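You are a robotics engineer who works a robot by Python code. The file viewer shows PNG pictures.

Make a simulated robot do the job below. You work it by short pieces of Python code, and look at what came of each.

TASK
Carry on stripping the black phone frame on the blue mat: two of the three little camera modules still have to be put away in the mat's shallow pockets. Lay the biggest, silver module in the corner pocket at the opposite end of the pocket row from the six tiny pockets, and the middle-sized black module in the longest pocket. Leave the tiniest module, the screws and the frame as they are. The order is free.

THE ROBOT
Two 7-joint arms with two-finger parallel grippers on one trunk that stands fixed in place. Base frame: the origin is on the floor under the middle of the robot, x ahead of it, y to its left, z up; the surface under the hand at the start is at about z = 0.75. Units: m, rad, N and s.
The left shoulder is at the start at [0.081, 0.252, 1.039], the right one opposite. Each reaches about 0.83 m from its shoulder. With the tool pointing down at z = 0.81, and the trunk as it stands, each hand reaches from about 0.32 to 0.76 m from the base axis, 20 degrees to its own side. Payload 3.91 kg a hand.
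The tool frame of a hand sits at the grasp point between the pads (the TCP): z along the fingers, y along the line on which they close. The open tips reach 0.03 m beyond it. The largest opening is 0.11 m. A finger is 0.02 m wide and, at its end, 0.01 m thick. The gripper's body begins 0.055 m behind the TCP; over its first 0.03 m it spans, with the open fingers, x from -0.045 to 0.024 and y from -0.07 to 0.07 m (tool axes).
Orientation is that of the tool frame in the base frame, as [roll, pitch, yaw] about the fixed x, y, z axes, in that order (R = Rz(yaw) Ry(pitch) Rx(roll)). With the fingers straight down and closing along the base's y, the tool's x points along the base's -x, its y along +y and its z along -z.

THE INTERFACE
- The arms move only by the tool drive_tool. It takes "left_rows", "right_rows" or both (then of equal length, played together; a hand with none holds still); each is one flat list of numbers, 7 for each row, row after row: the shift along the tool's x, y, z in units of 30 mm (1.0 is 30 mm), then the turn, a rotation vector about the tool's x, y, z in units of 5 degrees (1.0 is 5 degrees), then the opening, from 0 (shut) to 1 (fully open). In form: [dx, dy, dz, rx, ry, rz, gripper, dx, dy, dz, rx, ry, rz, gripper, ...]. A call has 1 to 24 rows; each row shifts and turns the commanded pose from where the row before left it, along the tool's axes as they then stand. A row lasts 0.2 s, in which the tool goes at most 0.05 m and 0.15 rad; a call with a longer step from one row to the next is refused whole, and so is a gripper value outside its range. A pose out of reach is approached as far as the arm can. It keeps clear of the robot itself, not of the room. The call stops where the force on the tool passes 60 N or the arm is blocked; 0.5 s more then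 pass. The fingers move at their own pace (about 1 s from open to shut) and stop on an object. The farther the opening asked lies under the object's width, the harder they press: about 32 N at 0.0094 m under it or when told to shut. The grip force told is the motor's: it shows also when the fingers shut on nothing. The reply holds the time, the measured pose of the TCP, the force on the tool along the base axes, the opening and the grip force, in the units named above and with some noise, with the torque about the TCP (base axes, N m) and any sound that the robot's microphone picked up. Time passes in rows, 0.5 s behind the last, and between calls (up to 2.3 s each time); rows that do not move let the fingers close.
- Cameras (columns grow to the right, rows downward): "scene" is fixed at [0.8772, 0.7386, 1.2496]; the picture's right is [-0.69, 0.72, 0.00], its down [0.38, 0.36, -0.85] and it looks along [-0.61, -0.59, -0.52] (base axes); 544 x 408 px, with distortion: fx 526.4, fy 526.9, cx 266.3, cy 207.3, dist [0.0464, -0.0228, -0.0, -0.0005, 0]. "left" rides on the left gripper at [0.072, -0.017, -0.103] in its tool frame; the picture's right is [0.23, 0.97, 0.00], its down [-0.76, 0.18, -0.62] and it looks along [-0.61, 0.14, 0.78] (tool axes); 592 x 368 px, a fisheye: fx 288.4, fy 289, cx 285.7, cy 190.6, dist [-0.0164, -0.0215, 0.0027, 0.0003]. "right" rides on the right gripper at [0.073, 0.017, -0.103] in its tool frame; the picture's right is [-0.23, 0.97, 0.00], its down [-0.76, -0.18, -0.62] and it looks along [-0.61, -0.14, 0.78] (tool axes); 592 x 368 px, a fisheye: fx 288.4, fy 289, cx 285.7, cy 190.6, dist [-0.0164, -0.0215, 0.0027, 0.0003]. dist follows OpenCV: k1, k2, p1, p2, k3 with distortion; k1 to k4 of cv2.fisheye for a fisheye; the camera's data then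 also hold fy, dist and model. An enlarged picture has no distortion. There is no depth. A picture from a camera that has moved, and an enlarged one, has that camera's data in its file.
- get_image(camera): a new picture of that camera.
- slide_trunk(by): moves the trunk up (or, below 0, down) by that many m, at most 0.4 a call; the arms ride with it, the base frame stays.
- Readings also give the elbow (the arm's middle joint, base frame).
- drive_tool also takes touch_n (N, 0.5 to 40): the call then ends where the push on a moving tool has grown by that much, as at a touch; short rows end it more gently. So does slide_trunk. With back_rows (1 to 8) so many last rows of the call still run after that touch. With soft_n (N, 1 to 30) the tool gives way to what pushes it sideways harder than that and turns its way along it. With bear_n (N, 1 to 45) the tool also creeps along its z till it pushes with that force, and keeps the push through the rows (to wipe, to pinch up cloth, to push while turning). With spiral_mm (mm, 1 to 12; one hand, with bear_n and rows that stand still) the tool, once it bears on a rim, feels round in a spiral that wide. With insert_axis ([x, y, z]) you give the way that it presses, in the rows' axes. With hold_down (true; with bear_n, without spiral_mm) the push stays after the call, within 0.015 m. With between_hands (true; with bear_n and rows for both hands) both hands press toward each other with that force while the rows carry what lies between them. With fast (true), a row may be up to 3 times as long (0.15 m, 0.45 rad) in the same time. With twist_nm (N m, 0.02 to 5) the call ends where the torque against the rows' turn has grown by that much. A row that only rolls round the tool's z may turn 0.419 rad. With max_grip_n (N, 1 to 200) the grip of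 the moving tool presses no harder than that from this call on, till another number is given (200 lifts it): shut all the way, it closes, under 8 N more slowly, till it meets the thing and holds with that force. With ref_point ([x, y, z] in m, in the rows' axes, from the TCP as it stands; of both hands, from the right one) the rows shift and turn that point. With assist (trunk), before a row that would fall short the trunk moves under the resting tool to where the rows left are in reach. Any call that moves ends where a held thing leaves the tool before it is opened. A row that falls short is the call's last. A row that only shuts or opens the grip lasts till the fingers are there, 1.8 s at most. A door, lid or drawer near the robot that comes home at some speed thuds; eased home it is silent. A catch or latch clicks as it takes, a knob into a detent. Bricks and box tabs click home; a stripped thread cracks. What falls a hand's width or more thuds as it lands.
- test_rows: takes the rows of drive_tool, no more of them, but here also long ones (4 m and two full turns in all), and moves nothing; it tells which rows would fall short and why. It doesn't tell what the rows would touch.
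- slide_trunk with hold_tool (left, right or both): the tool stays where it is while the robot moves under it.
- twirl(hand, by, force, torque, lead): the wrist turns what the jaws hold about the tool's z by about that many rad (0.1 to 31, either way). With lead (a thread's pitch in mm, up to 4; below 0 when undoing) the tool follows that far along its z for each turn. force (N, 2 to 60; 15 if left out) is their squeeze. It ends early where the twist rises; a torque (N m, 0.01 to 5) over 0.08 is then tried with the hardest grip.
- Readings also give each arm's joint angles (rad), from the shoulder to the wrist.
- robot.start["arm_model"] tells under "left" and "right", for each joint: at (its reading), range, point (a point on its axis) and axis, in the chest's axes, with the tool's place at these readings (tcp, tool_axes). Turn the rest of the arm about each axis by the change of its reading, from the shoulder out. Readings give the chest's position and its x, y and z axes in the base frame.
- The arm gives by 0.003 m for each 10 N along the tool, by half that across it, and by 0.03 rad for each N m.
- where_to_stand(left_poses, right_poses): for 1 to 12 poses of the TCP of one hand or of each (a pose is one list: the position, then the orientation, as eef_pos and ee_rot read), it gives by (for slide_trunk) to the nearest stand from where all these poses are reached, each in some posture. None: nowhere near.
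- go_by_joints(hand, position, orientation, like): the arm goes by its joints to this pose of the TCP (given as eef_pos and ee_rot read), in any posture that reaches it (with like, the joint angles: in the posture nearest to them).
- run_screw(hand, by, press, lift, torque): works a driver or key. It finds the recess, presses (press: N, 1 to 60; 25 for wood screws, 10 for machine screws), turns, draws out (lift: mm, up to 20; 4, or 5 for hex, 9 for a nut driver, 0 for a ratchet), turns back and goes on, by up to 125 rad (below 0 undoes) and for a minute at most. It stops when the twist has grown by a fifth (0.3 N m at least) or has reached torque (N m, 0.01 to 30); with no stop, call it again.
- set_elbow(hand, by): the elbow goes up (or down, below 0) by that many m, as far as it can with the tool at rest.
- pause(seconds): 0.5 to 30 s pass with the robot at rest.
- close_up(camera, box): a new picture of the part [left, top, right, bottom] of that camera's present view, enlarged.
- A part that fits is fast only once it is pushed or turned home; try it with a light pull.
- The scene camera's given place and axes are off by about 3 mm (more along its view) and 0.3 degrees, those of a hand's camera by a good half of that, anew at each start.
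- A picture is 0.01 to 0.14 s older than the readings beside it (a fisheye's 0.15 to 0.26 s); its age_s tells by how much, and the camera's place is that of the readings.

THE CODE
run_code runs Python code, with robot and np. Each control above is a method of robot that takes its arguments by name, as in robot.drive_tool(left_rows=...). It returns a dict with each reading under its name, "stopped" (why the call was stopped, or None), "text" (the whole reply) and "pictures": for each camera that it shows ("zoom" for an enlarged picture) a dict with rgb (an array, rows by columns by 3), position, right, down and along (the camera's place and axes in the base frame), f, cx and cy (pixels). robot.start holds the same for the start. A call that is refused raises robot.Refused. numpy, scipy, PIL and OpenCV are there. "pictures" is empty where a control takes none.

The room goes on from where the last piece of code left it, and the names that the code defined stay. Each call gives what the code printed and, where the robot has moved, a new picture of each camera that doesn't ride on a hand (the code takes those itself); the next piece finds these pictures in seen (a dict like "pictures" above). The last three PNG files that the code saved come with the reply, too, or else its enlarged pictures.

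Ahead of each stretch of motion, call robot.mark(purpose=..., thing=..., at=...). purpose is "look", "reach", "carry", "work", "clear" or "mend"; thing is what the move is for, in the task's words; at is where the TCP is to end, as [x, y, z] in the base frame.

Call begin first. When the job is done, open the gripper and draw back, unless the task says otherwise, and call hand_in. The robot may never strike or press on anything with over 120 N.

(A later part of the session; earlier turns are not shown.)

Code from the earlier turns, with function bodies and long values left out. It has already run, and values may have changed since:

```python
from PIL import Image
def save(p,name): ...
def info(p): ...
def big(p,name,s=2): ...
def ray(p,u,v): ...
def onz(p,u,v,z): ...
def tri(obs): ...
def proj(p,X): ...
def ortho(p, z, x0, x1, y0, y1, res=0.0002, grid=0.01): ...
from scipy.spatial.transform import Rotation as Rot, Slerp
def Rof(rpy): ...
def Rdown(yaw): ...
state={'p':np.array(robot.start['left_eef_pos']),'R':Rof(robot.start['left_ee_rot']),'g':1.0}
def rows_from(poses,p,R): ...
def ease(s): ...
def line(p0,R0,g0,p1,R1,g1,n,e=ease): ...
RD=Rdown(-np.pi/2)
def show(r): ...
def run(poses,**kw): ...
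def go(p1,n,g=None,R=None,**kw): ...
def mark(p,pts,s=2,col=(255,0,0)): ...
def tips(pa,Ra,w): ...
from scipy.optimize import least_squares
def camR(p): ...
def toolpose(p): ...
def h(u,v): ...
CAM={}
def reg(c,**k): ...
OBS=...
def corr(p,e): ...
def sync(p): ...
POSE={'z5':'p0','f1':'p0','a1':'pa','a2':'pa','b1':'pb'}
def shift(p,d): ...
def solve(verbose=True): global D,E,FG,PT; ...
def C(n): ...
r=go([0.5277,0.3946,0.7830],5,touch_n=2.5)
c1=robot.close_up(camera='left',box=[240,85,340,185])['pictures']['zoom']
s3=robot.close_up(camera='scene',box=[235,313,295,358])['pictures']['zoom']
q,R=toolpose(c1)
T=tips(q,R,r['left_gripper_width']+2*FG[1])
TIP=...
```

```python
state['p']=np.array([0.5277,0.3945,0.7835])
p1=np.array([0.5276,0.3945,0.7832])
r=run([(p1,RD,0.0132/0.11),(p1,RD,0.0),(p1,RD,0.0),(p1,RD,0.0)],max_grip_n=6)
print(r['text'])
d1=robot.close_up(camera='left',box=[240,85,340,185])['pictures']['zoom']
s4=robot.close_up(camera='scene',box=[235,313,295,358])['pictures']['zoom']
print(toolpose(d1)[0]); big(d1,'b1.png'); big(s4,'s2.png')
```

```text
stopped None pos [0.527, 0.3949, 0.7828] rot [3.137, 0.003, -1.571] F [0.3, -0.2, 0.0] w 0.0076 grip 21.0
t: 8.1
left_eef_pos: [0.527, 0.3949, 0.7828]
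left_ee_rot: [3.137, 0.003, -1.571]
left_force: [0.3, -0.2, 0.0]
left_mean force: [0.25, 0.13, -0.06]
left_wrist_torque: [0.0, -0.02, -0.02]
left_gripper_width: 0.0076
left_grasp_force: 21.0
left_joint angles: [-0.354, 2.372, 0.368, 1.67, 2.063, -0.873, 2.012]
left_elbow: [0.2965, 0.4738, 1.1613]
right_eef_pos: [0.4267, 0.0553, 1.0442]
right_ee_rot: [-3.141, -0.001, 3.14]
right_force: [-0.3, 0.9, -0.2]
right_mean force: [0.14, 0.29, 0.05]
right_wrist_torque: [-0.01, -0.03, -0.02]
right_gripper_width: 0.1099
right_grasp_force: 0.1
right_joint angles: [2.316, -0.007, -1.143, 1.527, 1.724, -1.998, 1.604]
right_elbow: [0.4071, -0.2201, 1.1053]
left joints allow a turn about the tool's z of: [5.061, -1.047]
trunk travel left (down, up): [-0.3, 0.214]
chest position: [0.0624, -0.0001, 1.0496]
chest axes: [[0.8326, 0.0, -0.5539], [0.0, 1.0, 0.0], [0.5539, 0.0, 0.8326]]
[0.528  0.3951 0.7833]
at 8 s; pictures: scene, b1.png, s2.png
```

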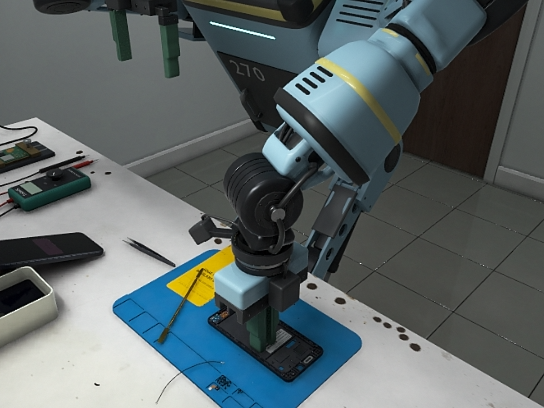

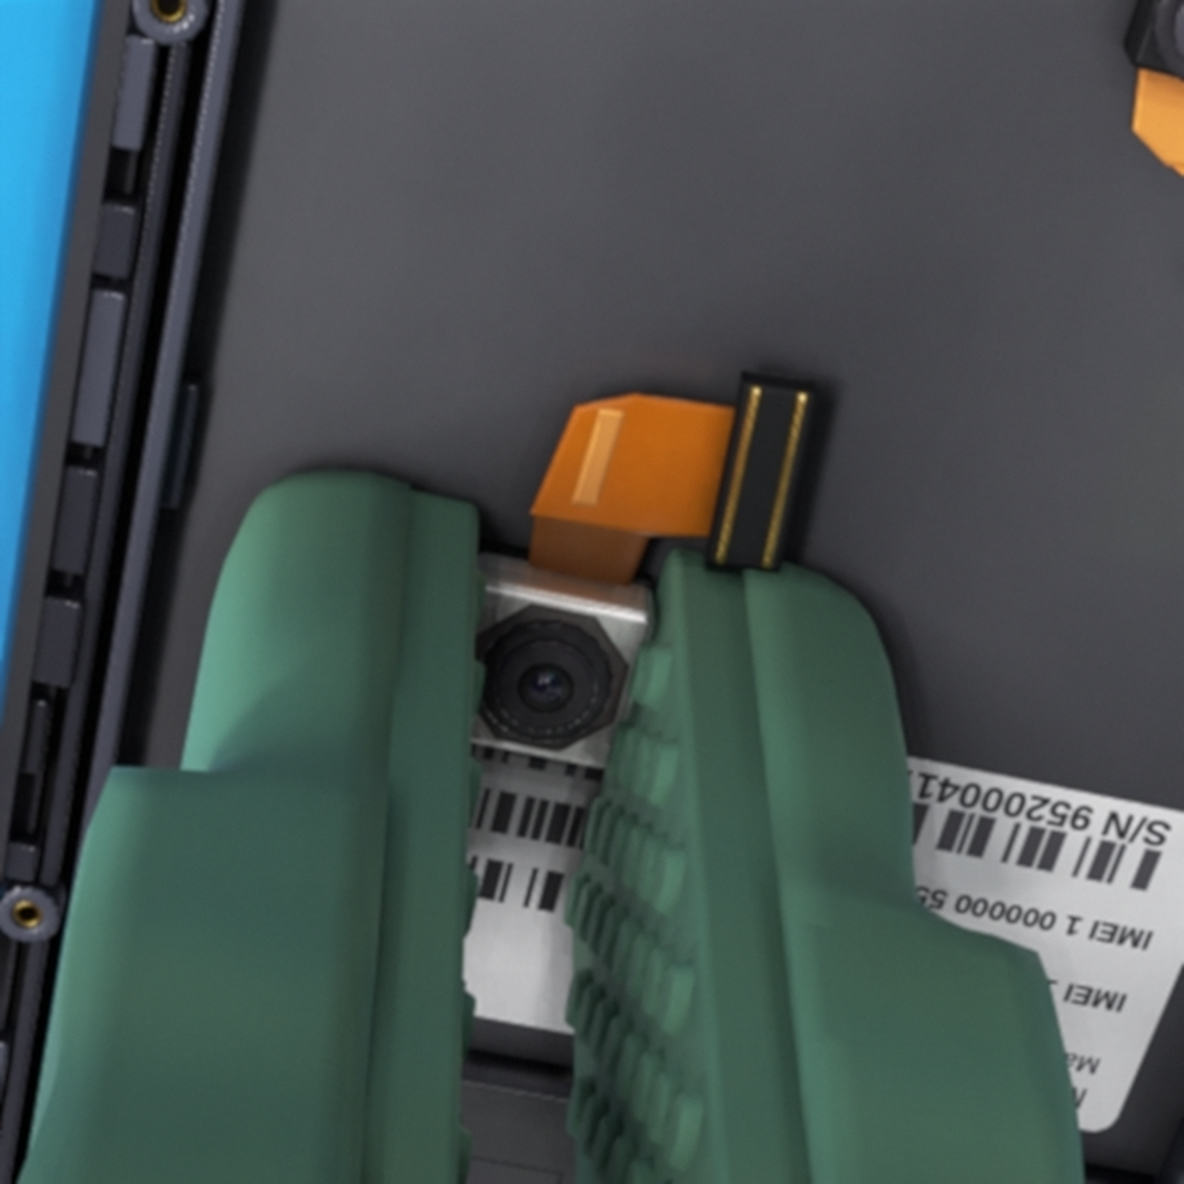

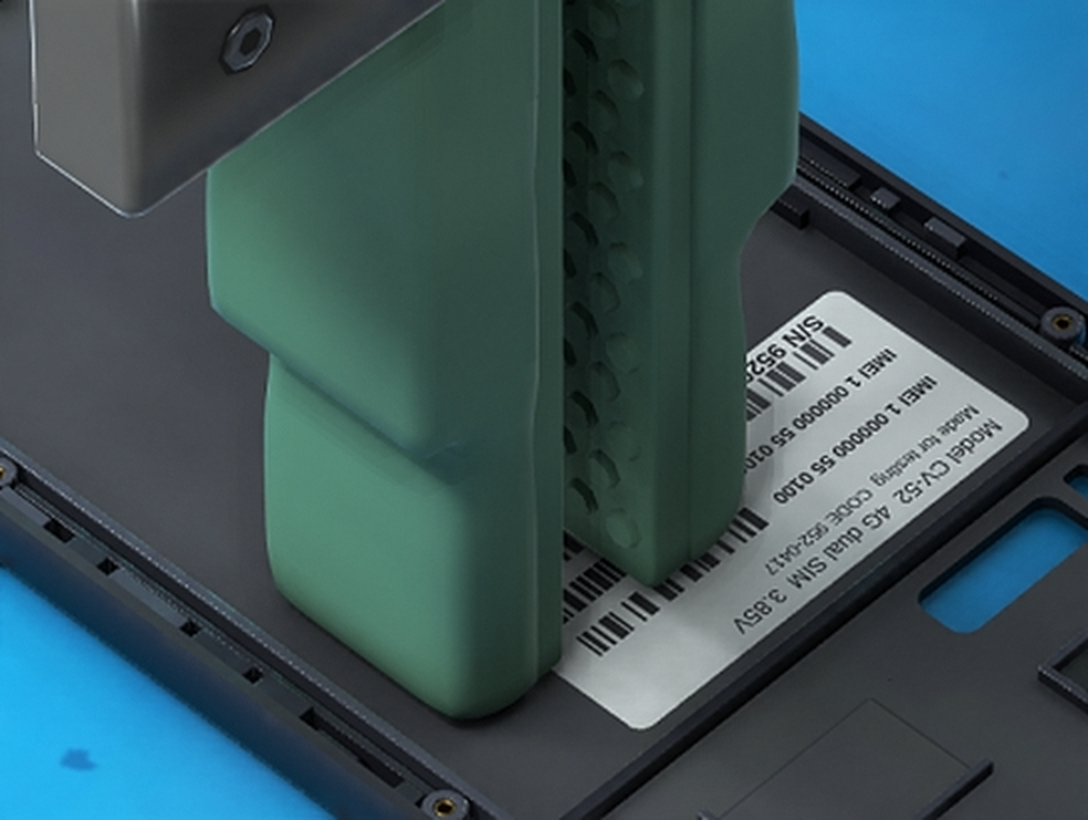

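```python
for uv in [(398,150),(655,362),(345,546),(92,325)]:
    print(onz(C('pk'),*h(*uv),0.7515))
def arc(p0,p1,H,n,g0,g1=None,R=None):
    # cubic Bezier leaving and arriving vertically
    p0=np.array(p0,float);p1=np.array(p1,float); g1=g0 if g1 is None else g1
    c0=np.r_[p0[:2],H];c1=np.r_[p1[:2],H]; out=[]
    for i in range(1,n+1):
        s=ease(i/n); out.append(((1-s)**3*p0+3*(1-s)**2*s*c0+3*(1-s)*s*s*c1+s**3*p1,RD,g0+(g1-g0)*s))
    return out
robot.mark(purpose='carry',thing='silver camera module',at=[0.611,0.2215,0.782])
r=run(arc(state['p'],[0.611,0.2215,0.795],0.835,20,0.0))
e1=robot.close_up(camera='left',box=[230,55,360,185])['pictures']['zoom']
s5=robot.close_up(camera='scene',box=[103,280,173,333])['pictures']['zoom']
print(toolpose(e1)[0]); big(e1,'b1.png'); big(s5,'s2.png')
```

```text
[0.596  0.1969 0.7515]
[0.596  0.2315 0.7515]
[0.6236 0.2317 0.7515]
[0.6235 0.1972 0.7515]
stopped None pos [0.6103, 0.224, 0.7948] rot [3.141, -0.005, -1.568] F [0.8, -0.2, -1.2] w 0.0076 grip 21.7
[0.6117 0.2232 0.7947]
at 12 s; pictures: scene, b1.png, s2.png
```

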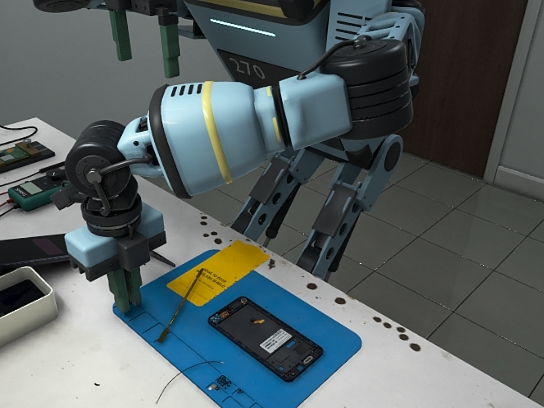

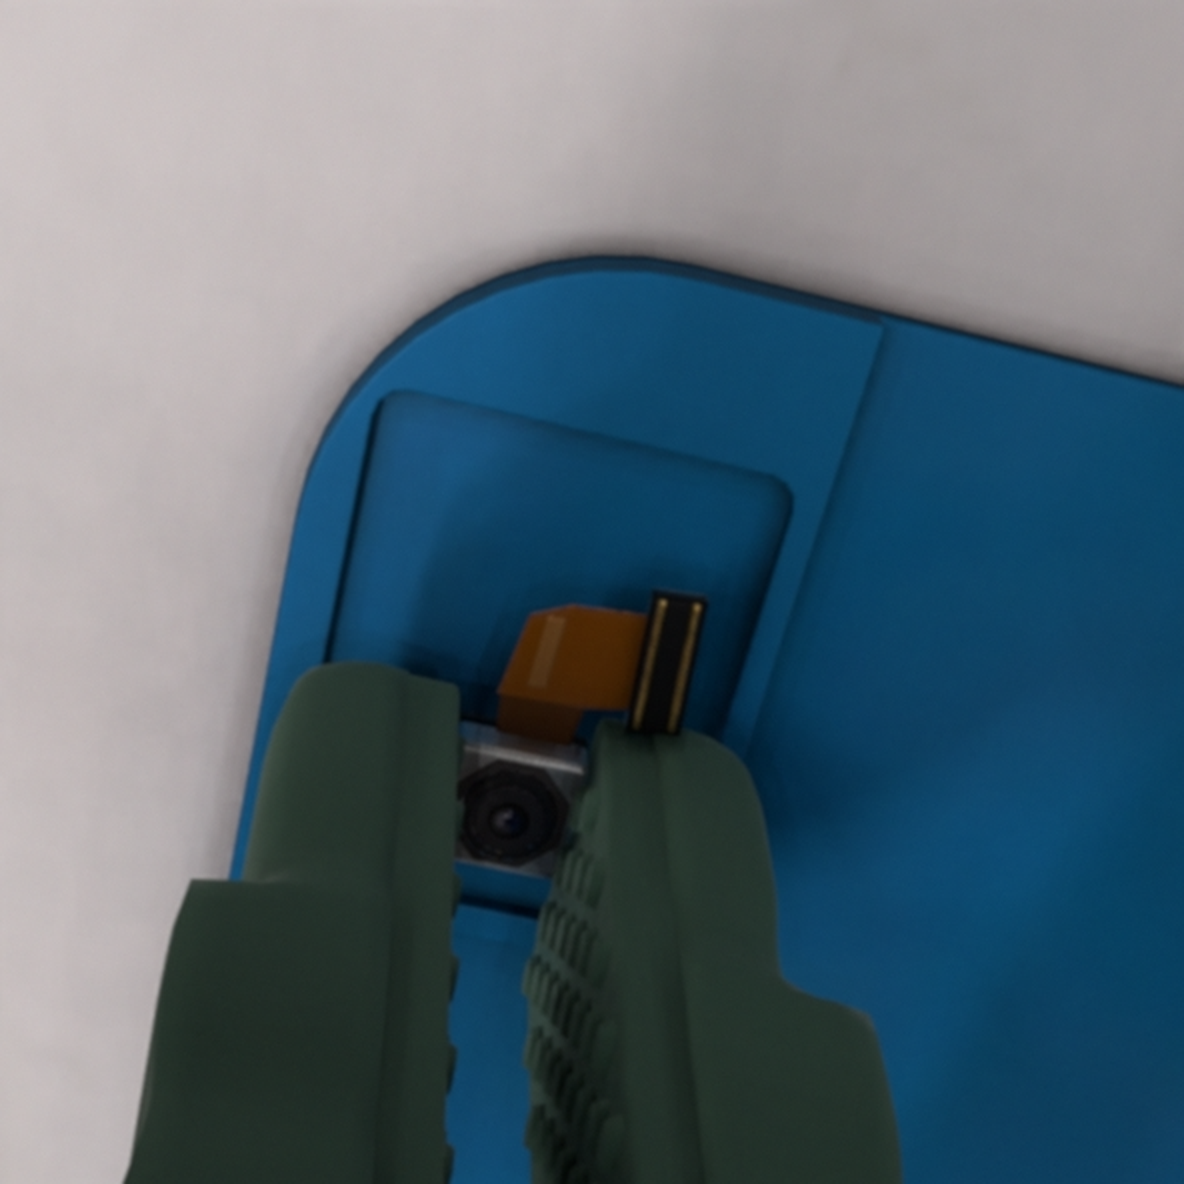

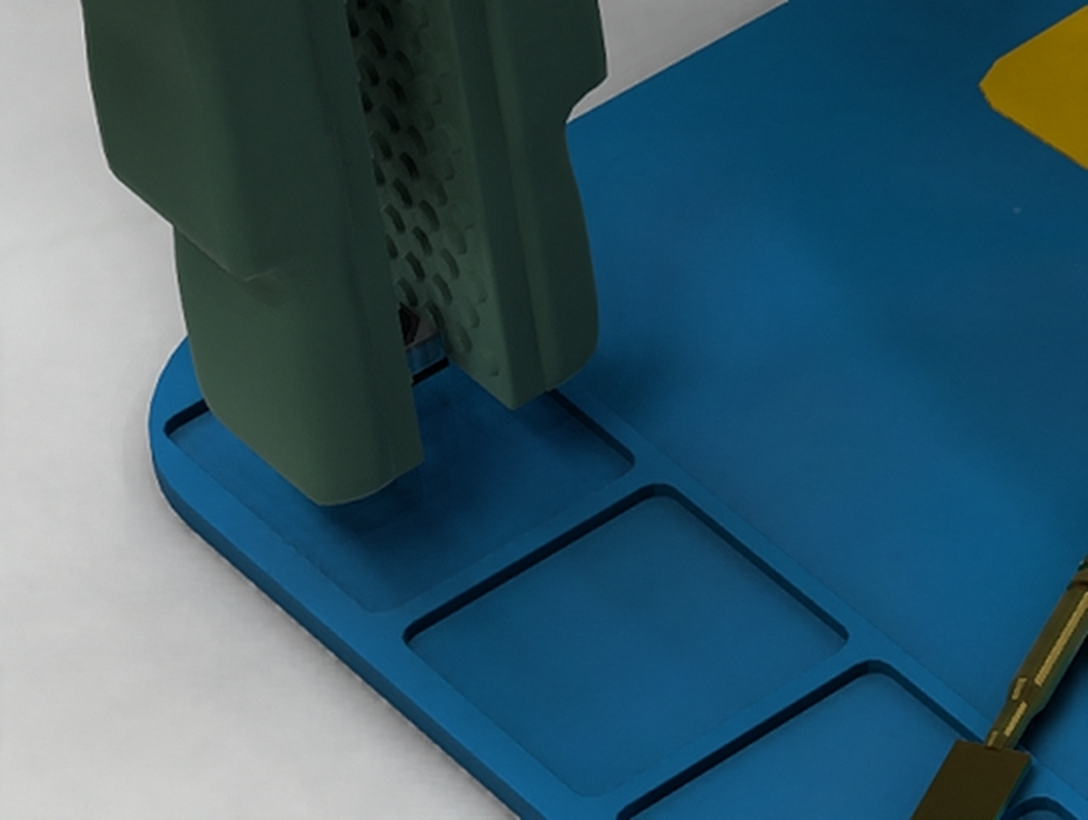

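```python
reg('L',e1=e1); reg('S',s5=s5); POSE['e1']='pe'
OBS['step']=[('pk',*h(343,73)),('e1',*h(884,326))]
OBS['pkA']=[('pk',*h(397,153)),('e1',*h(787,485))]
OBS['pkB']=[('pk',*h(96,324)),('s5',*h(163,428)),('e1',*h(386,394))]
TIP+=[('s5','e1',0.0076,1,-0.01,*h(512,409)),('s5','e1',0.0076,-1,-0.01,*h(423,463)),('e1','e1',0.0076,1,0.01,*h(601,720)),('e1','e1',0.0076,-1,0.01,*h(458,684))]
solve()
zr=PT['pkA'][2]
Image.fromarray(ortho(C('e1'),zr,0.585,0.635,0.18,0.24,res=0.00007,grid=0.005)).save('o1.png')
Image.fromarray(ortho(C('pk'),zr,0.585,0.635,0.18,0.24,res=0.00007,grid=0.005)).save('o2.png')
```

```text
cost 43.03480763914278 maxres 5.07006164910835
{'S': array([ 0.5376, -4.2279,  4.4198,  0.5494, -2.7236, -2.4062]), 'L': array([ 0.8334, -0.2973, -1.6638, -0.4715, -1.6273,  0.7474]), 'R': array([-1.9009, -0.1164, -1.9044,  1.9264,  0.8585, -2.2812])} [-0.1903  0.8163  0.094 ]
p0 [ 0.441  -0.268  -0.06   -0.4522 -0.5427  0.7883] [0.3359 0.4943 0.9912]
pa [-0.7351  1.1895  0.1883 -0.0008  0.3869 -4.0324] [0.5307 0.3986 0.8121]
pb [-0.1995  0.6632 -0.321   0.0384  0.0883 -0.3104] [0.5282 0.3946 0.7905]
pc [ 0.3669 -0.3766 -0.2693  0.2167 -0.2468  0.8937] [0.5275 0.3949 0.7836]
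pe [ 0.146  -0.2871  0.3562 -0.2965  0.3286 -0.788 ] [0.6119 0.2229 0.7951]
slens [0.5274 0.3908 0.7567] [0.3856 0.4661 0.686 ]
blens [0.5077 0.3555 0.7562] [0.4014 0.4742 0.6995]
i1 [0.486  0.3646 0.7555] [0.4138 0.4708 0.7048]
i2 [0.5494 0.3649 0.7553] [0.4164 0.509  0.6985]
i3 [0.4857 0.4093 0.7552] [0.4242 0.4667 0.6756]
i4 [0.5492 0.4095 0.7553] [0.4196 0.4797 0.6762]
speck [0.5787 0.4277 0.7506] [0.4625 0.5124 0.7105]
spot [0.5606 0.3853 0.7506] [0.4041 0.4804 0.6867]
g1 [0.4971 0.3641 0.7528] [0.4211 0.4718 0.7187]
g2 [0.4969 0.3673 0.753 ] [0.4156 0.4692 0.7115]
g3 [0.5042 0.3675 0.7527] [0.4233 0.4735 0.7146]
lab1 [0.4923 0.3931 0.7521] [0.4075 0.4591 0.6777]
lab2 [0.5328 0.3934 0.752 ] [0.3878 0.4607 0.662 ]
lab3 [0.5326 0.4123 0.7521] [0.4055 0.4654 0.6662]
lab4 [0.4919 0.412  0.7517] [0.4531 0.4782 0.702 ]
c1 [0.5195 0.3753 0.7551] [0.3875 0.4609 0.6776]
c2 [0.5187 0.3837 0.755 ] [0.3867 0.4591 0.6734]
fl [0.5289 0.3785 0.7543] [0.3863 0.462  0.6741]
fl2 [0.5296 0.3842 0.7537] [0.3858 0.4619 0.6732]
step [0.5952 0.1893 0.7536] [0.5272 0.652  0.8569]
pkA [0.5977 0.2002 0.7535] [0.6245 0.6581 0.8894]
pkB [0.6241 0.2003 0.7533] [0.5265 0.651  0.8531]
at 12 s; pictures: o1.png, o2.png
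```

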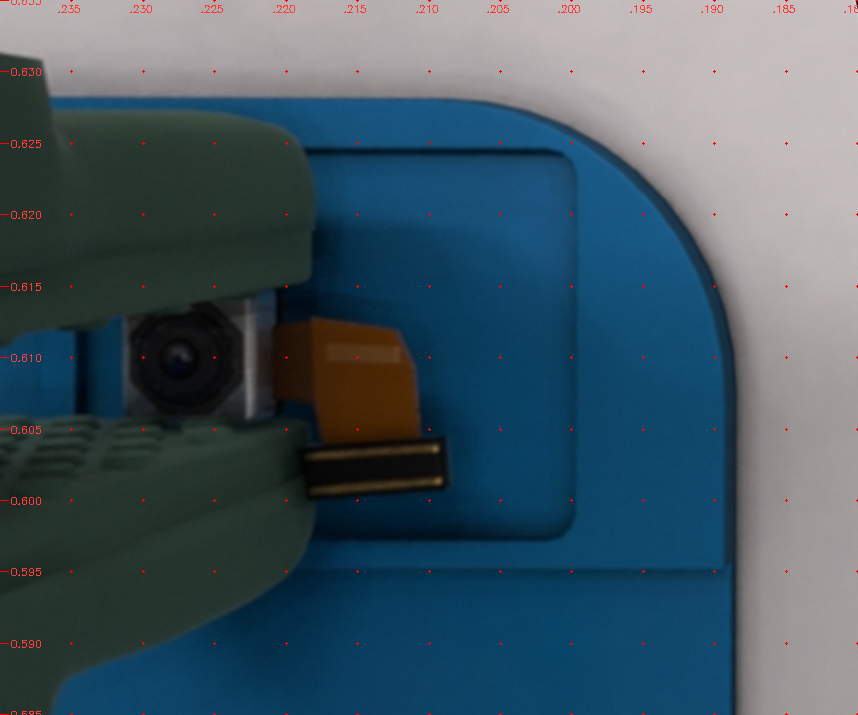

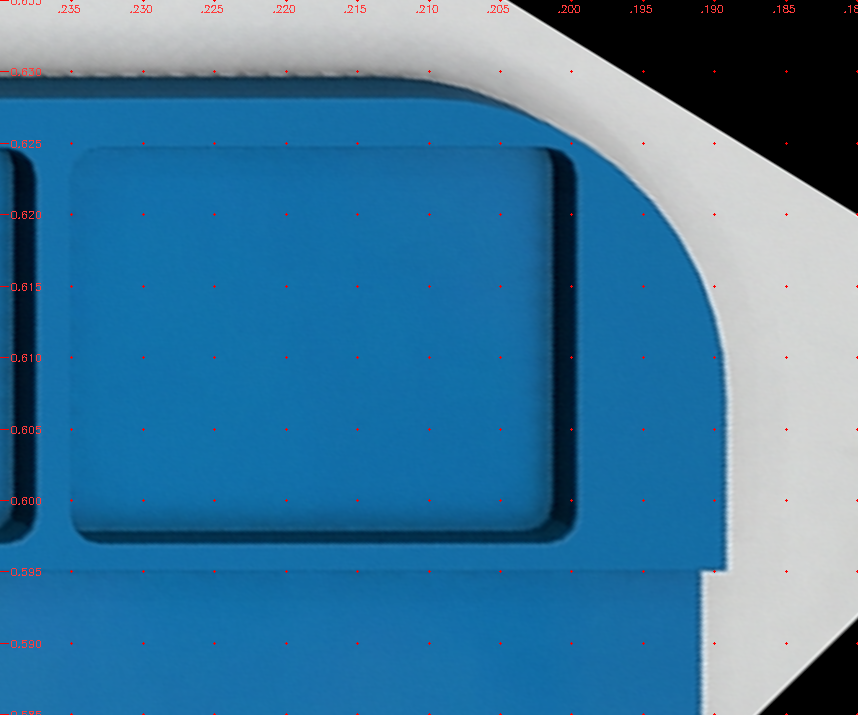

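```python
state['p']=np.array([0.6117,0.2230,0.7950])
P=line(state['p'],RD,0,np.array([0.6112,0.2241,0.7855]),RD,0,4,e=lambda s:np.sin(s*np.pi/2)*0.75+0.25*s)
P+=[(np.array([0.6112,0.2241,z]),RD,0) for z in np.arange(0.7848,0.7805,-0.0006)]
r=run(P,touch_n=1.5)
print(r['text'][:420])
e2=robot.close_up(camera='left',box=[230,55,360,185])['pictures']['zoom']
s6=robot.close_up(camera='scene',box=[103,280,173,333])['pictures']['zoom']
print(toolpose(e2)[0]); big(e2,'b1.png'); big(s6,'s2.png')
```

```text
stopped stopped in row 10 (left hand): the force on the tool changed by as much as was asked; the commanded pose now lies on the row's line, as far along as the tool got pos [0.6095, 0.2242, 0.7832] rot [3.141, -0.005, -1.569] F [0.3, 0.2, 0.2] w 0.0076 grip 21.0
t: 14.9
left_eef_pos: [0.6095, 0.2242, 0.7832]
left_ee_rot: [3.141, -0.005, -1.569]
left_force: [0.3, 0.2, 0.2]
left_wrist_torque: [0.01, 0.0, 0.0]
left_gripper_width: 0.0076
left_grasp_force: 21.0
left_joint angles: [-0.988, 2.559, 1.337, 1.354, 1.628, -1.346, 2.335]
left_elbow: [0.3741, 0.412, 1.0426]
right_eef_pos: [0.4267, 0.0553, 1.0442]
right_ee_rot: [-3.141, -0.001, 3.14]
right_force: [-0.8, -0.5, -1.1]
right_
[0.6096 0.2241 0.7829]
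at 15 s; pictures: scene, b1.png, s2.png
```

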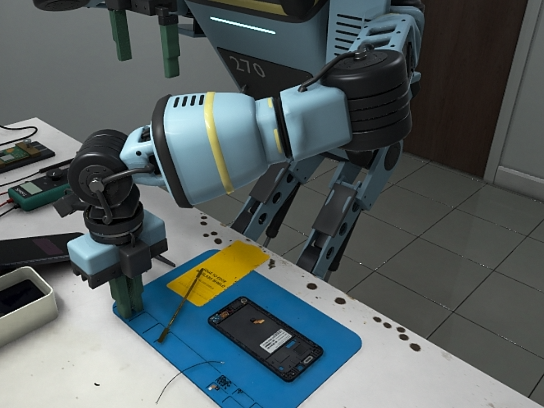

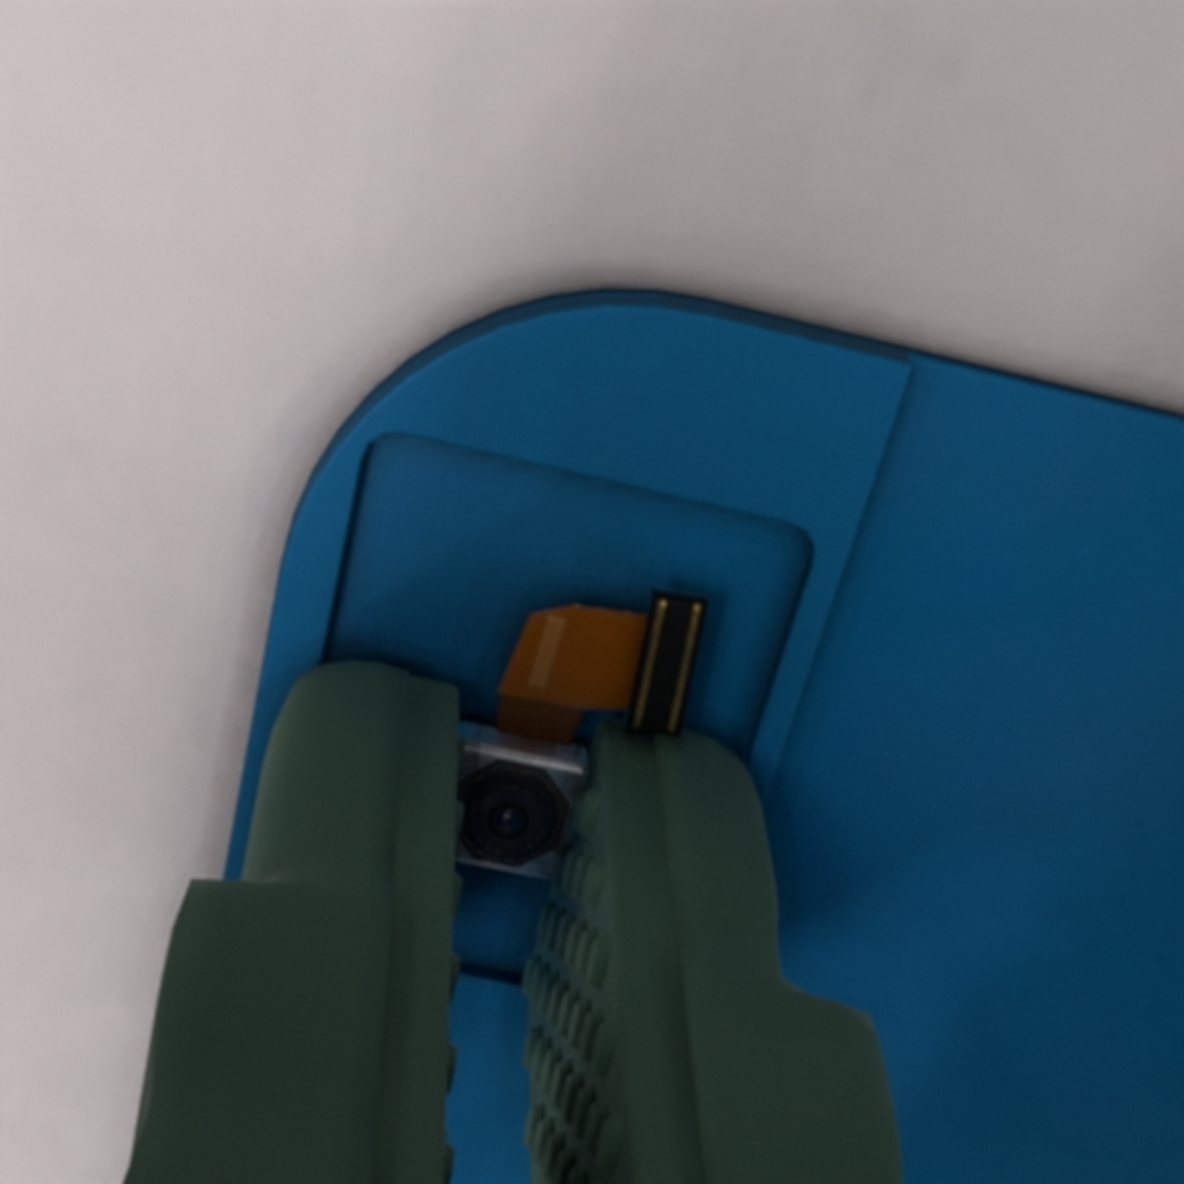

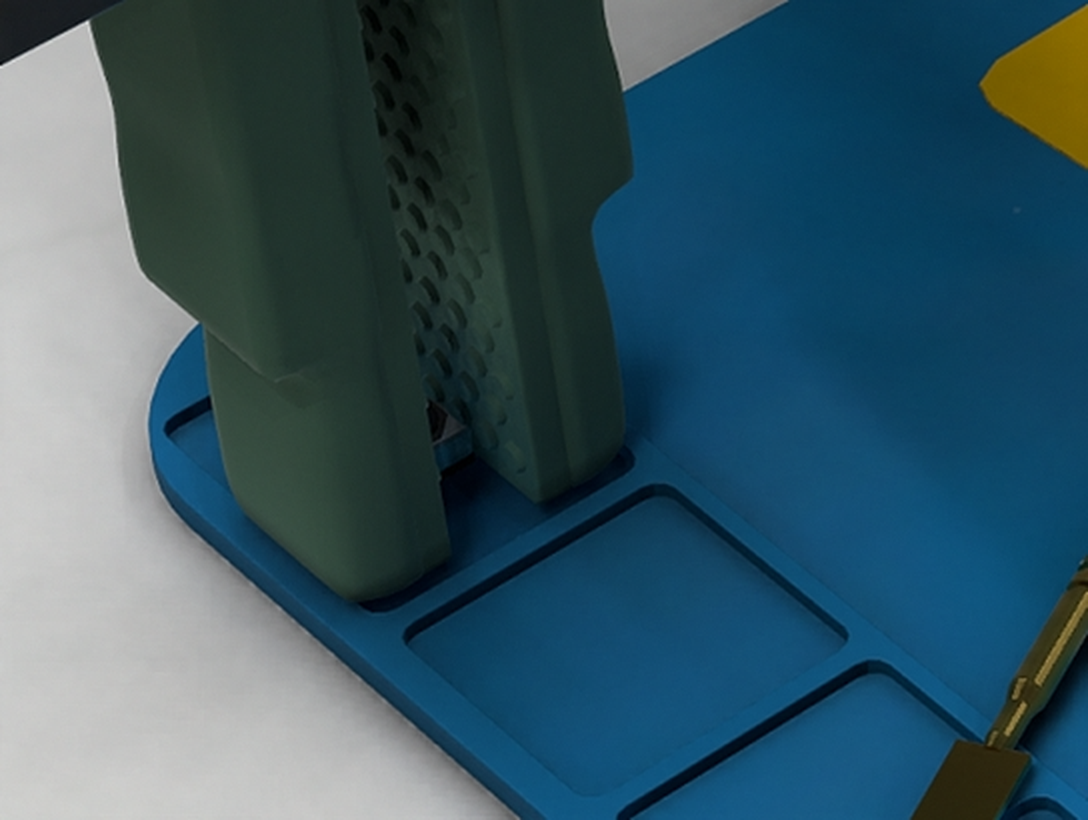

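```python
state['p']=np.array([0.6100,0.2241,0.7830]); p=state['p'].copy()
G=0.0113/0.11
robot.mark(purpose='clear',thing='silver camera module',at=[0.610,0.2241,0.803])
P=[(p+[0,0,0.0003],RD,G),(p+[0,0,0.0005],RD,G),(p+[0,0,0.0006],RD,G),(p+[0,0,0.0008],RD,G)]
P+=line(p+[0,0,0.0008],RD,G,p+[0,0,0.020],RD,G,5)
r=run(P)
e3=robot.close_up(camera='left',box=[230,55,360,185])['pictures']['zoom']
s7=robot.close_up(camera='scene',box=[103,280,173,333])['pictures']['zoom']
print(toolpose(e3)[0]); big(e3,'b1.png'); big(s7,'s2.png')
for nm,a,b in [('top c1',(357,210),(808,247)),('top c2',(412,243),(673,328)),('top c3',(466,210),(776,352))]:
    print(nm,onz(C('z4'),*h(*a),0.755))
for uv in [(357,232),(412,268),(467,232)]: print('base',onz(C('z4'),*h(*uv),0.752))
```

```text
stopped None pos [0.6107, 0.2238, 0.804] rot [3.141, -0.005, -1.568] F [-0.4, 0.4, -0.4] w 0.0114 grip 0.1
[0.6115 0.223  0.8033]
top c1 [0.5109 0.3533 0.755 ]
top c2 [0.5105 0.3586 0.755 ]
top c3 [0.5053 0.359  0.755 ]
base [0.5103 0.3526 0.752 ]
base [0.5101 0.3582 0.752 ]
base [0.5047 0.3584 0.752 ]
at 17 s; pictures: scene, b1.png, s2.png
```

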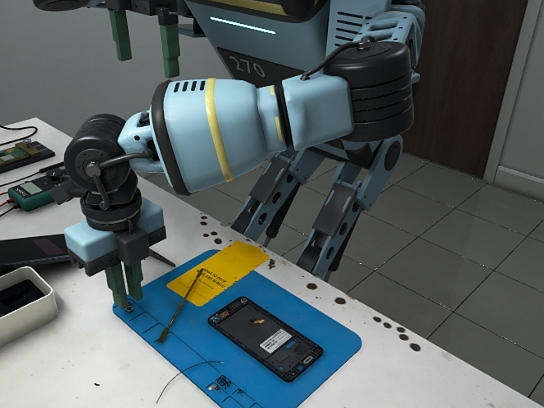

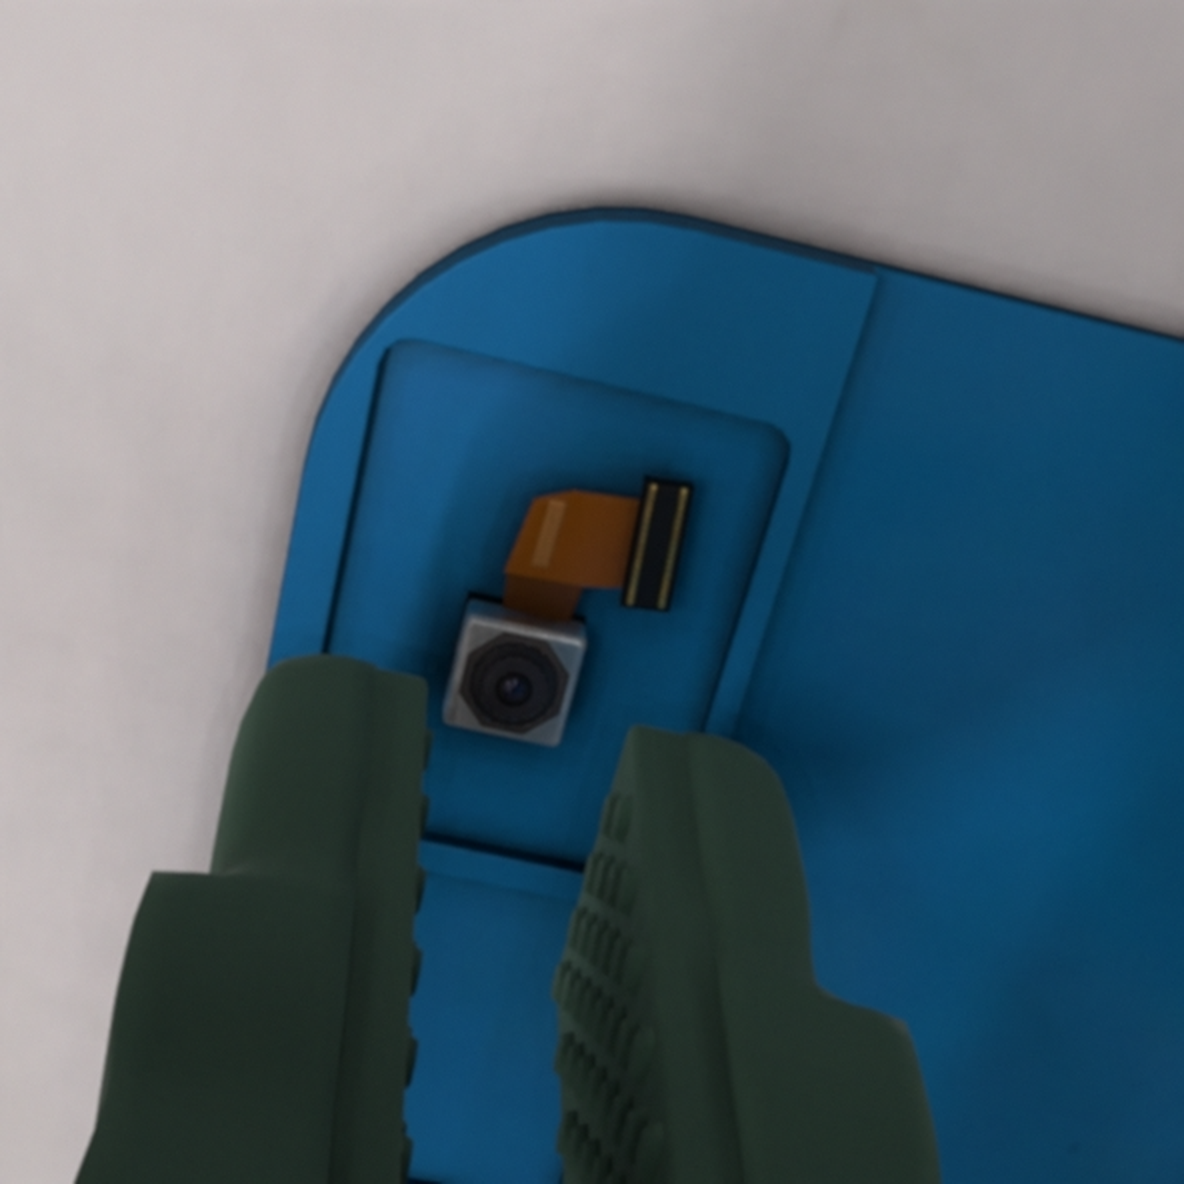

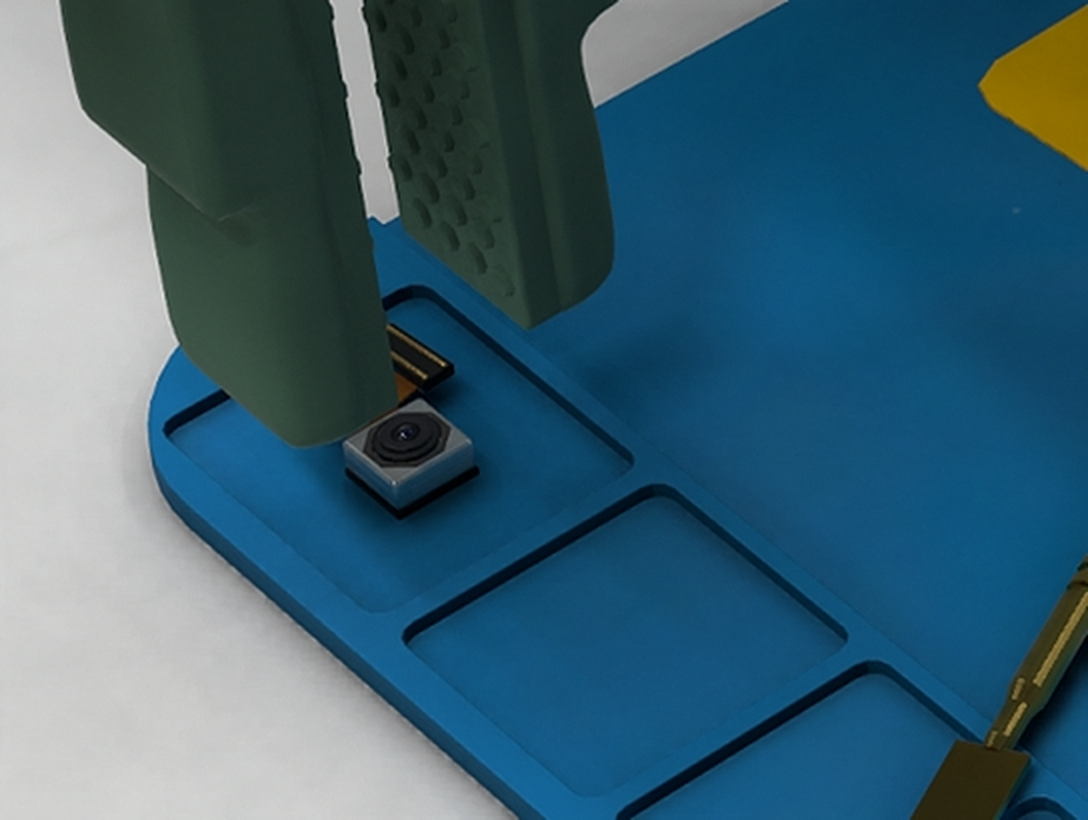

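```python
state['p']=np.array([0.6108,0.2235,0.8034])
robot.mark(purpose='reach',thing='black camera module',at=[0.5078,0.3494,0.7826])
p0=state['p'].copy(); p1=np.array([0.5078,0.3494,0.7905])
c0=p0+0.15*(p1-p0); c0[2]=0.825; c1_=np.r_[p1[:2],0.825]
P=[]
for i in range(1,16):
    s=ease(i/15); P.append(((1-s)**3*p0+3*(1-s)**2*s*c0+3*(1-s)*s*s*c1_+s**3*p1,RD,G))
r=run(P)
g1=robot.close_up(camera='left',box=[240,95,340,195])['pictures']['zoom']
s8=robot.close_up(camera='scene',box=[225,298,285,343])['pictures']['zoom']
q,R=toolpose(g1); print(q,R.as_euler('xyz'))
reg('L',g1=g1); reg('S',s8=s8)
T=tips(q,R,r['left_gripper_width']+2*FG[1])
mark(C('g1'),T+[PT['blens'],PT['i1'],PT['i2'],PT['g1']]).save('b1.png'); mark(C('s8'),T).save('s2.png')
```

```text
stopped None pos [0.5085, 0.3514, 0.7895] rot [3.141, -0.005, -1.568] F [1.3, -0.4, -0.4] w 0.0114 grip 0.0
[0.508  0.3512 0.7893] [-3.1403 -0.0042 -1.5697]
at 20 s; pictures: scene, b1.png, s2.png
```

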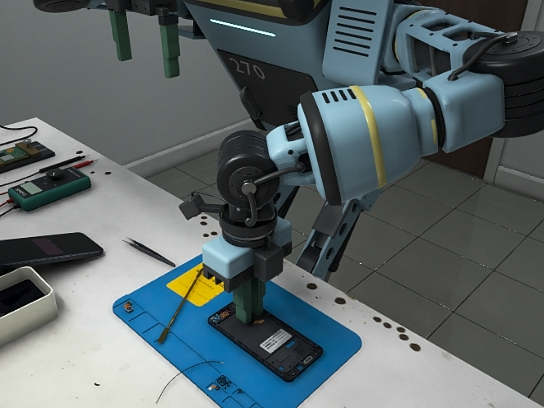

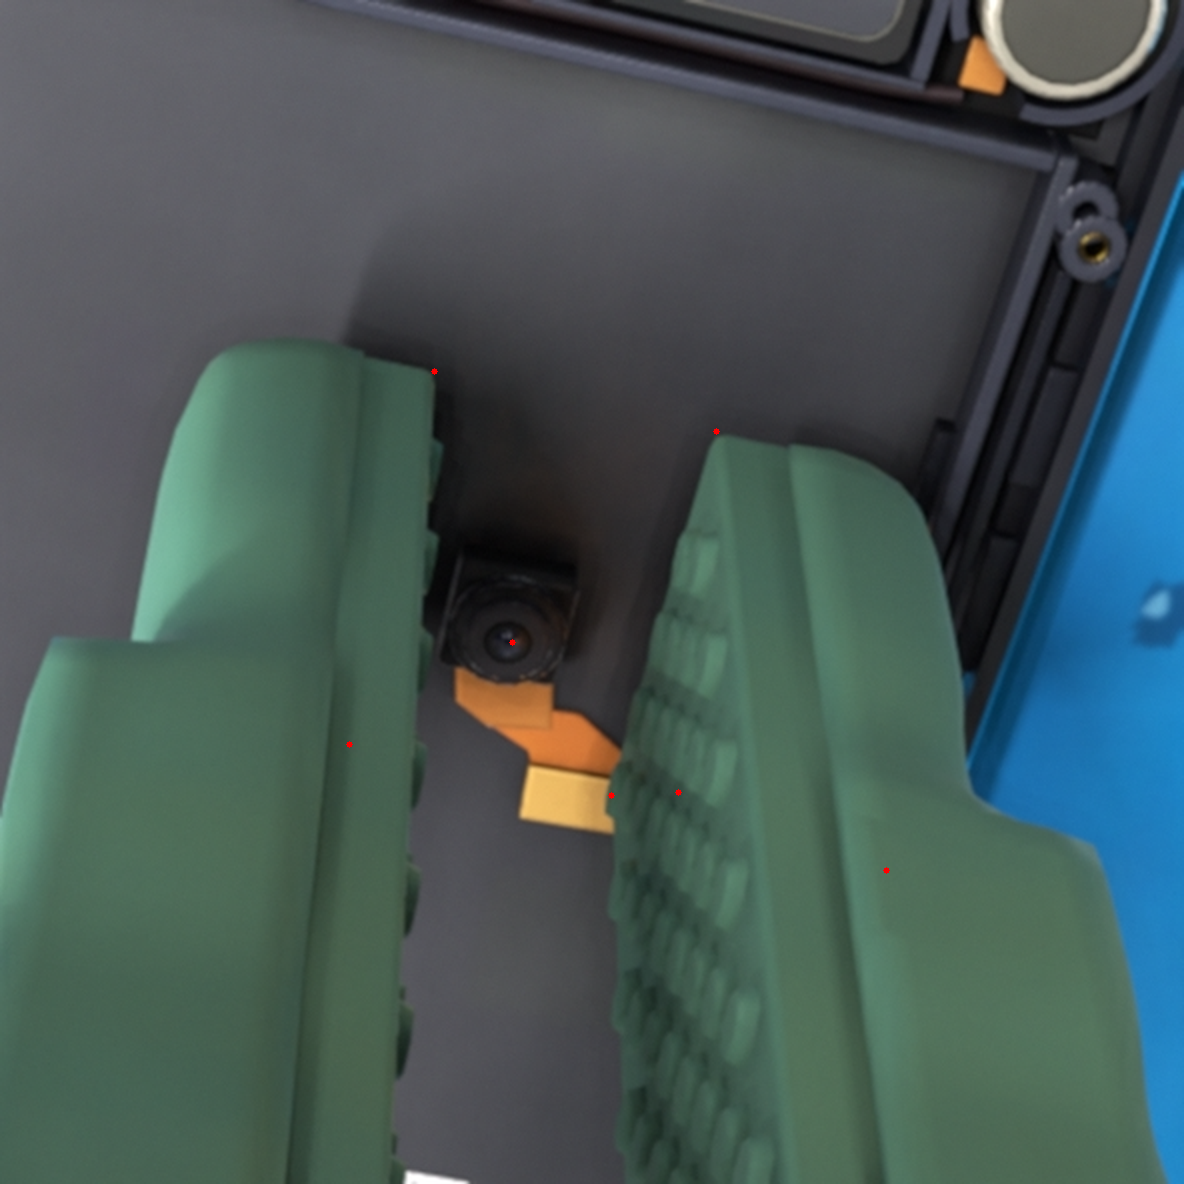

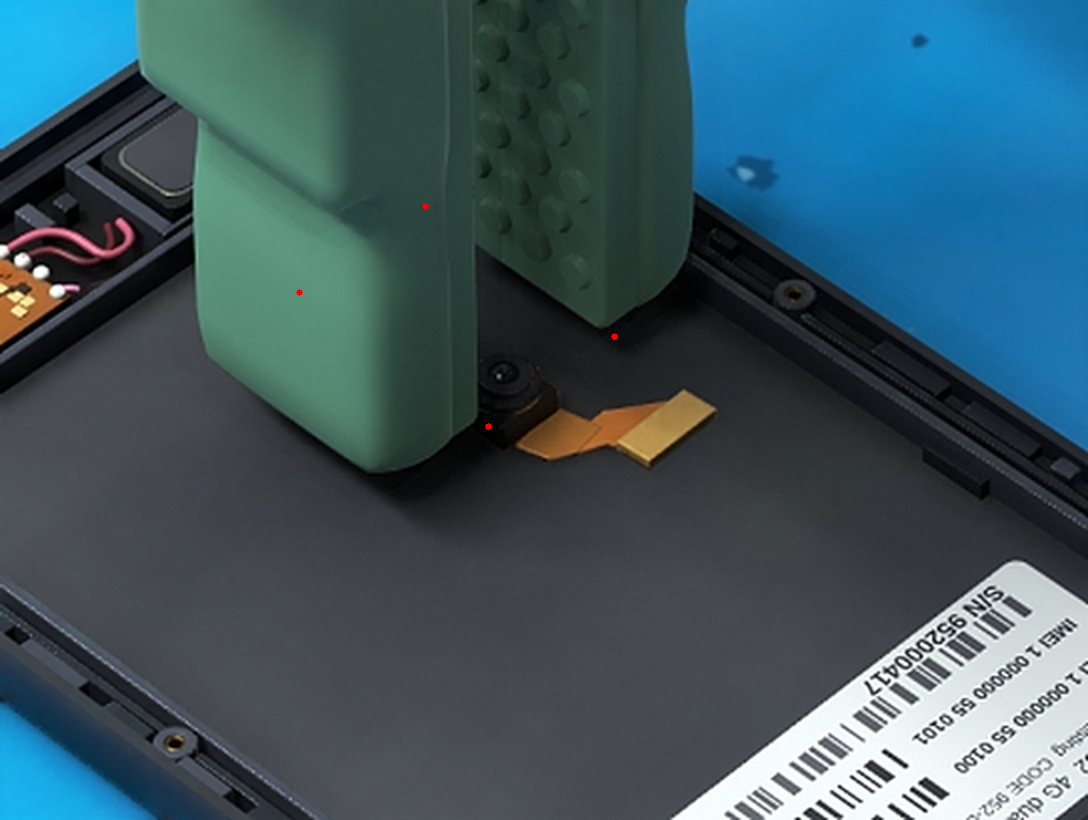

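```python
POSE['g1']='pg'
OBS['blens']+=[('g1',*h(507,641)),('s8',*h(500,373))]
OBS['g3'].append(('g1',*h(520,818)))
OBS['g4']=[('z4',*h(527,263)),('a2',*h(733,463)),('g1',*h(529,765))]
OBS['i1'].append(('s8',*h(794,294))); OBS['i2'].append(('s8',*h(174,743))); OBS['g1'].append(('s8',*h(685,390)))
OBS['i5']=[('g1',*h(1093,247)),('z6',117,259)]
TIP+=[('s8','g1',0.0114,1,-0.01,*h(604,329)),('s8','g1',0.0114,-1,-0.01,*h(478,420)),('g1','g1',0.0114,1,0.01,*h(718,434)),('g1','g1',0.0114,-1,0.01,*h(434,371))]
solve()
Image.fromarray(ortho(C('a2'),0.7528,0.483,0.525,0.335,0.375,res=0.00005,grid=0.005)).save('o2.png')
```

```text
cost 47.67984818858954 maxres 4.832734968805491
{'S': array([ 0.4991, -4.2714,  4.3297,  0.3727, -2.5605, -2.3274]), 'L': array([ 0.7802, -0.2699, -1.7843, -0.9357, -1.1413,  0.0365]), 'R': array([-1.4035, -0.334 , -1.9646,  1.6949,  0.2933, -2.0158])} [-0.2426  0.8427  0.0902]
p0 [ 0.3669 -0.2195 -0.1654 -0.4213 -0.3207  0.4231] [0.3359 0.4944 0.9911]
pa [-0.6478  1.2892  0.1308  0.0214  0.3493 -4.1783] [0.5308 0.3987 0.812 ]
pb [-0.1141  0.7653 -0.3715  0.0434  0.0544 -0.3092] [0.5282 0.3947 0.7905]
pc [ 0.4519 -0.2725 -0.322   0.2394 -0.2668  0.9017] [0.5276 0.395  0.7835]
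pe [ 0.1462 -0.2041  0.2616 -0.2762  0.3096 -0.7309] [0.6119 0.223  0.795 ]
pg [-0.0996 -0.2535  0.3453  0.2385  0.1781  0.4937] [0.5079 0.351  0.7896]
slens [0.5274 0.391  0.7568] [0.3339 0.3896 0.6642]
blens [0.5078 0.3556 0.7562] [0.3348 0.3821 0.6531]
i1 [0.4861 0.3648 0.7554] [0.3541 0.3919 0.6723]
i2 [0.5495 0.365  0.7553] [0.3651 0.4327 0.6748]
i3 [0.4858 0.4094 0.7553] [0.3755 0.3953 0.6538]
i4 [0.5493 0.4096 0.7553] [0.3722 0.4068 0.6559]
speck [0.5788 0.4278 0.7506] [0.4211 0.445  0.6915]
spot [0.5606 0.3854 0.7507] [0.3556 0.403  0.6637]
g1 [0.4971 0.3642 0.7528] [0.361  0.3906 0.6763]
g2 [0.4969 0.3674 0.7529] [0.3596 0.3886 0.6835]
g3 [0.5043 0.3677 0.7527] [0.3467 0.3864 0.6681]
lab1 [0.4924 0.3932 0.7521] [0.3523 0.3822 0.6511]
lab2 [0.5329 0.3936 0.7521] [0.3367 0.3829 0.6401]
lab3 [0.5326 0.4125 0.7521] [0.3576 0.3918 0.6453]
lab4 [0.492  0.4121 0.7517] [0.4105 0.4092 0.6814]
c1 [0.5196 0.3754 0.7551] [0.3339 0.3814 0.655 ]
c2 [0.5188 0.3838 0.755 ] [0.3331 0.3801 0.65  ]
fl [0.529  0.3787 0.7543] [0.3342 0.3827 0.6524]
fl2 [0.5296 0.3843 0.7537] [0.334  0.3834 0.6517]
step [0.5952 0.1895 0.7535] [0.5018 0.5975 0.8138]
pkA [0.5977 0.2003 0.7534] [0.5956 0.6049 0.8457]
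pkB [0.6241 0.2004 0.7533] [0.5017 0.5986 0.8099]
g4 [0.5045 0.3645 0.7527] [0.3453 0.3863 0.6718]
i5 [0.4864 0.3304 0.7552] [0.3708 0.4724 0.8637]
at 20 s; pictures: o2.png
```

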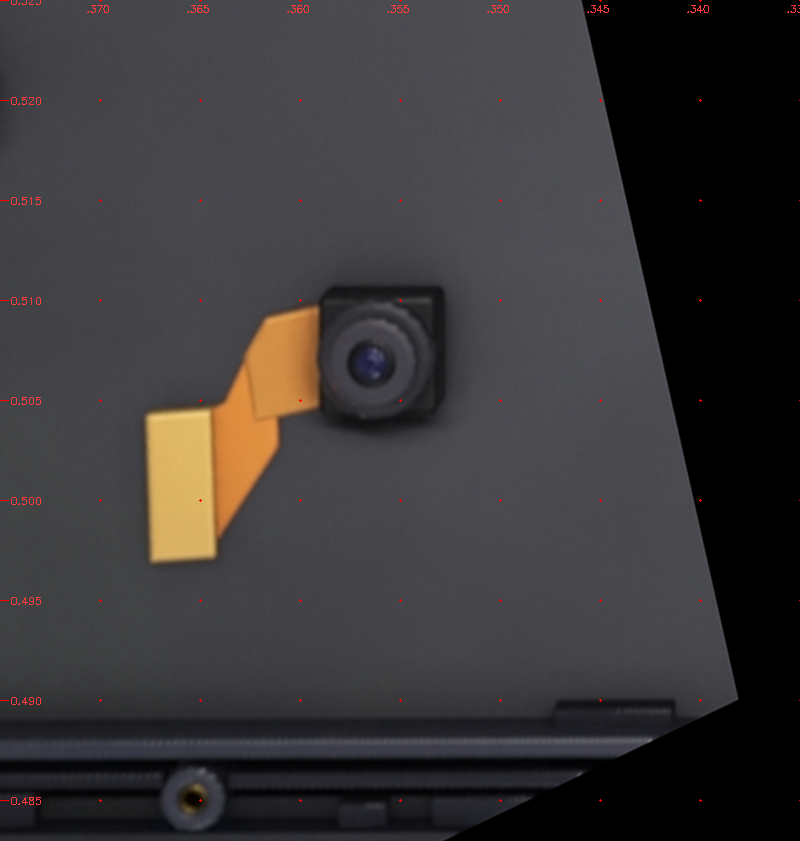

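```python
state['p']=np.array([0.5079,0.3510,0.7896])
P=[(np.array(q),RD,G) for q in [(0.5079,0.3502,0.7885),(0.5078,0.3493,0.7865),(0.5078,0.3491,0.7848),(0.5078,0.3491,0.7837),(0.5078,0.3491,0.7829),(0.5078,0.3491,0.7823)]]
r=run(P,touch_n=1.5)
h1=robot.close_up(camera='left',box=[240,95,340,195])['pictures']['zoom']
s9=robot.close_up(camera='scene',box=[225,298,285,343])['pictures']['zoom']
q,R=toolpose(h1); print(q,R.as_euler('xyz'))
reg('L',h1=h1); reg('S',s9=s9)
big(h1,'b1.png'); big(s9,'s2.png')
```

```text
stopped stopped in row 6 (left hand): the force on the tool changed by as much as was asked; the commanded pose now lies on the row's line, as far along as the tool got pos [0.5076, 0.349, 0.7844] rot [3.141, -0.003, -1.569] F [0.1, -0.9, 0.4] w 0.0114 grip 0.0
[0.5081 0.3481 0.7835] [ 3.1415 -0.0035 -1.5713]
at 22 s; pictures: scene, b1.png, s2.png
```

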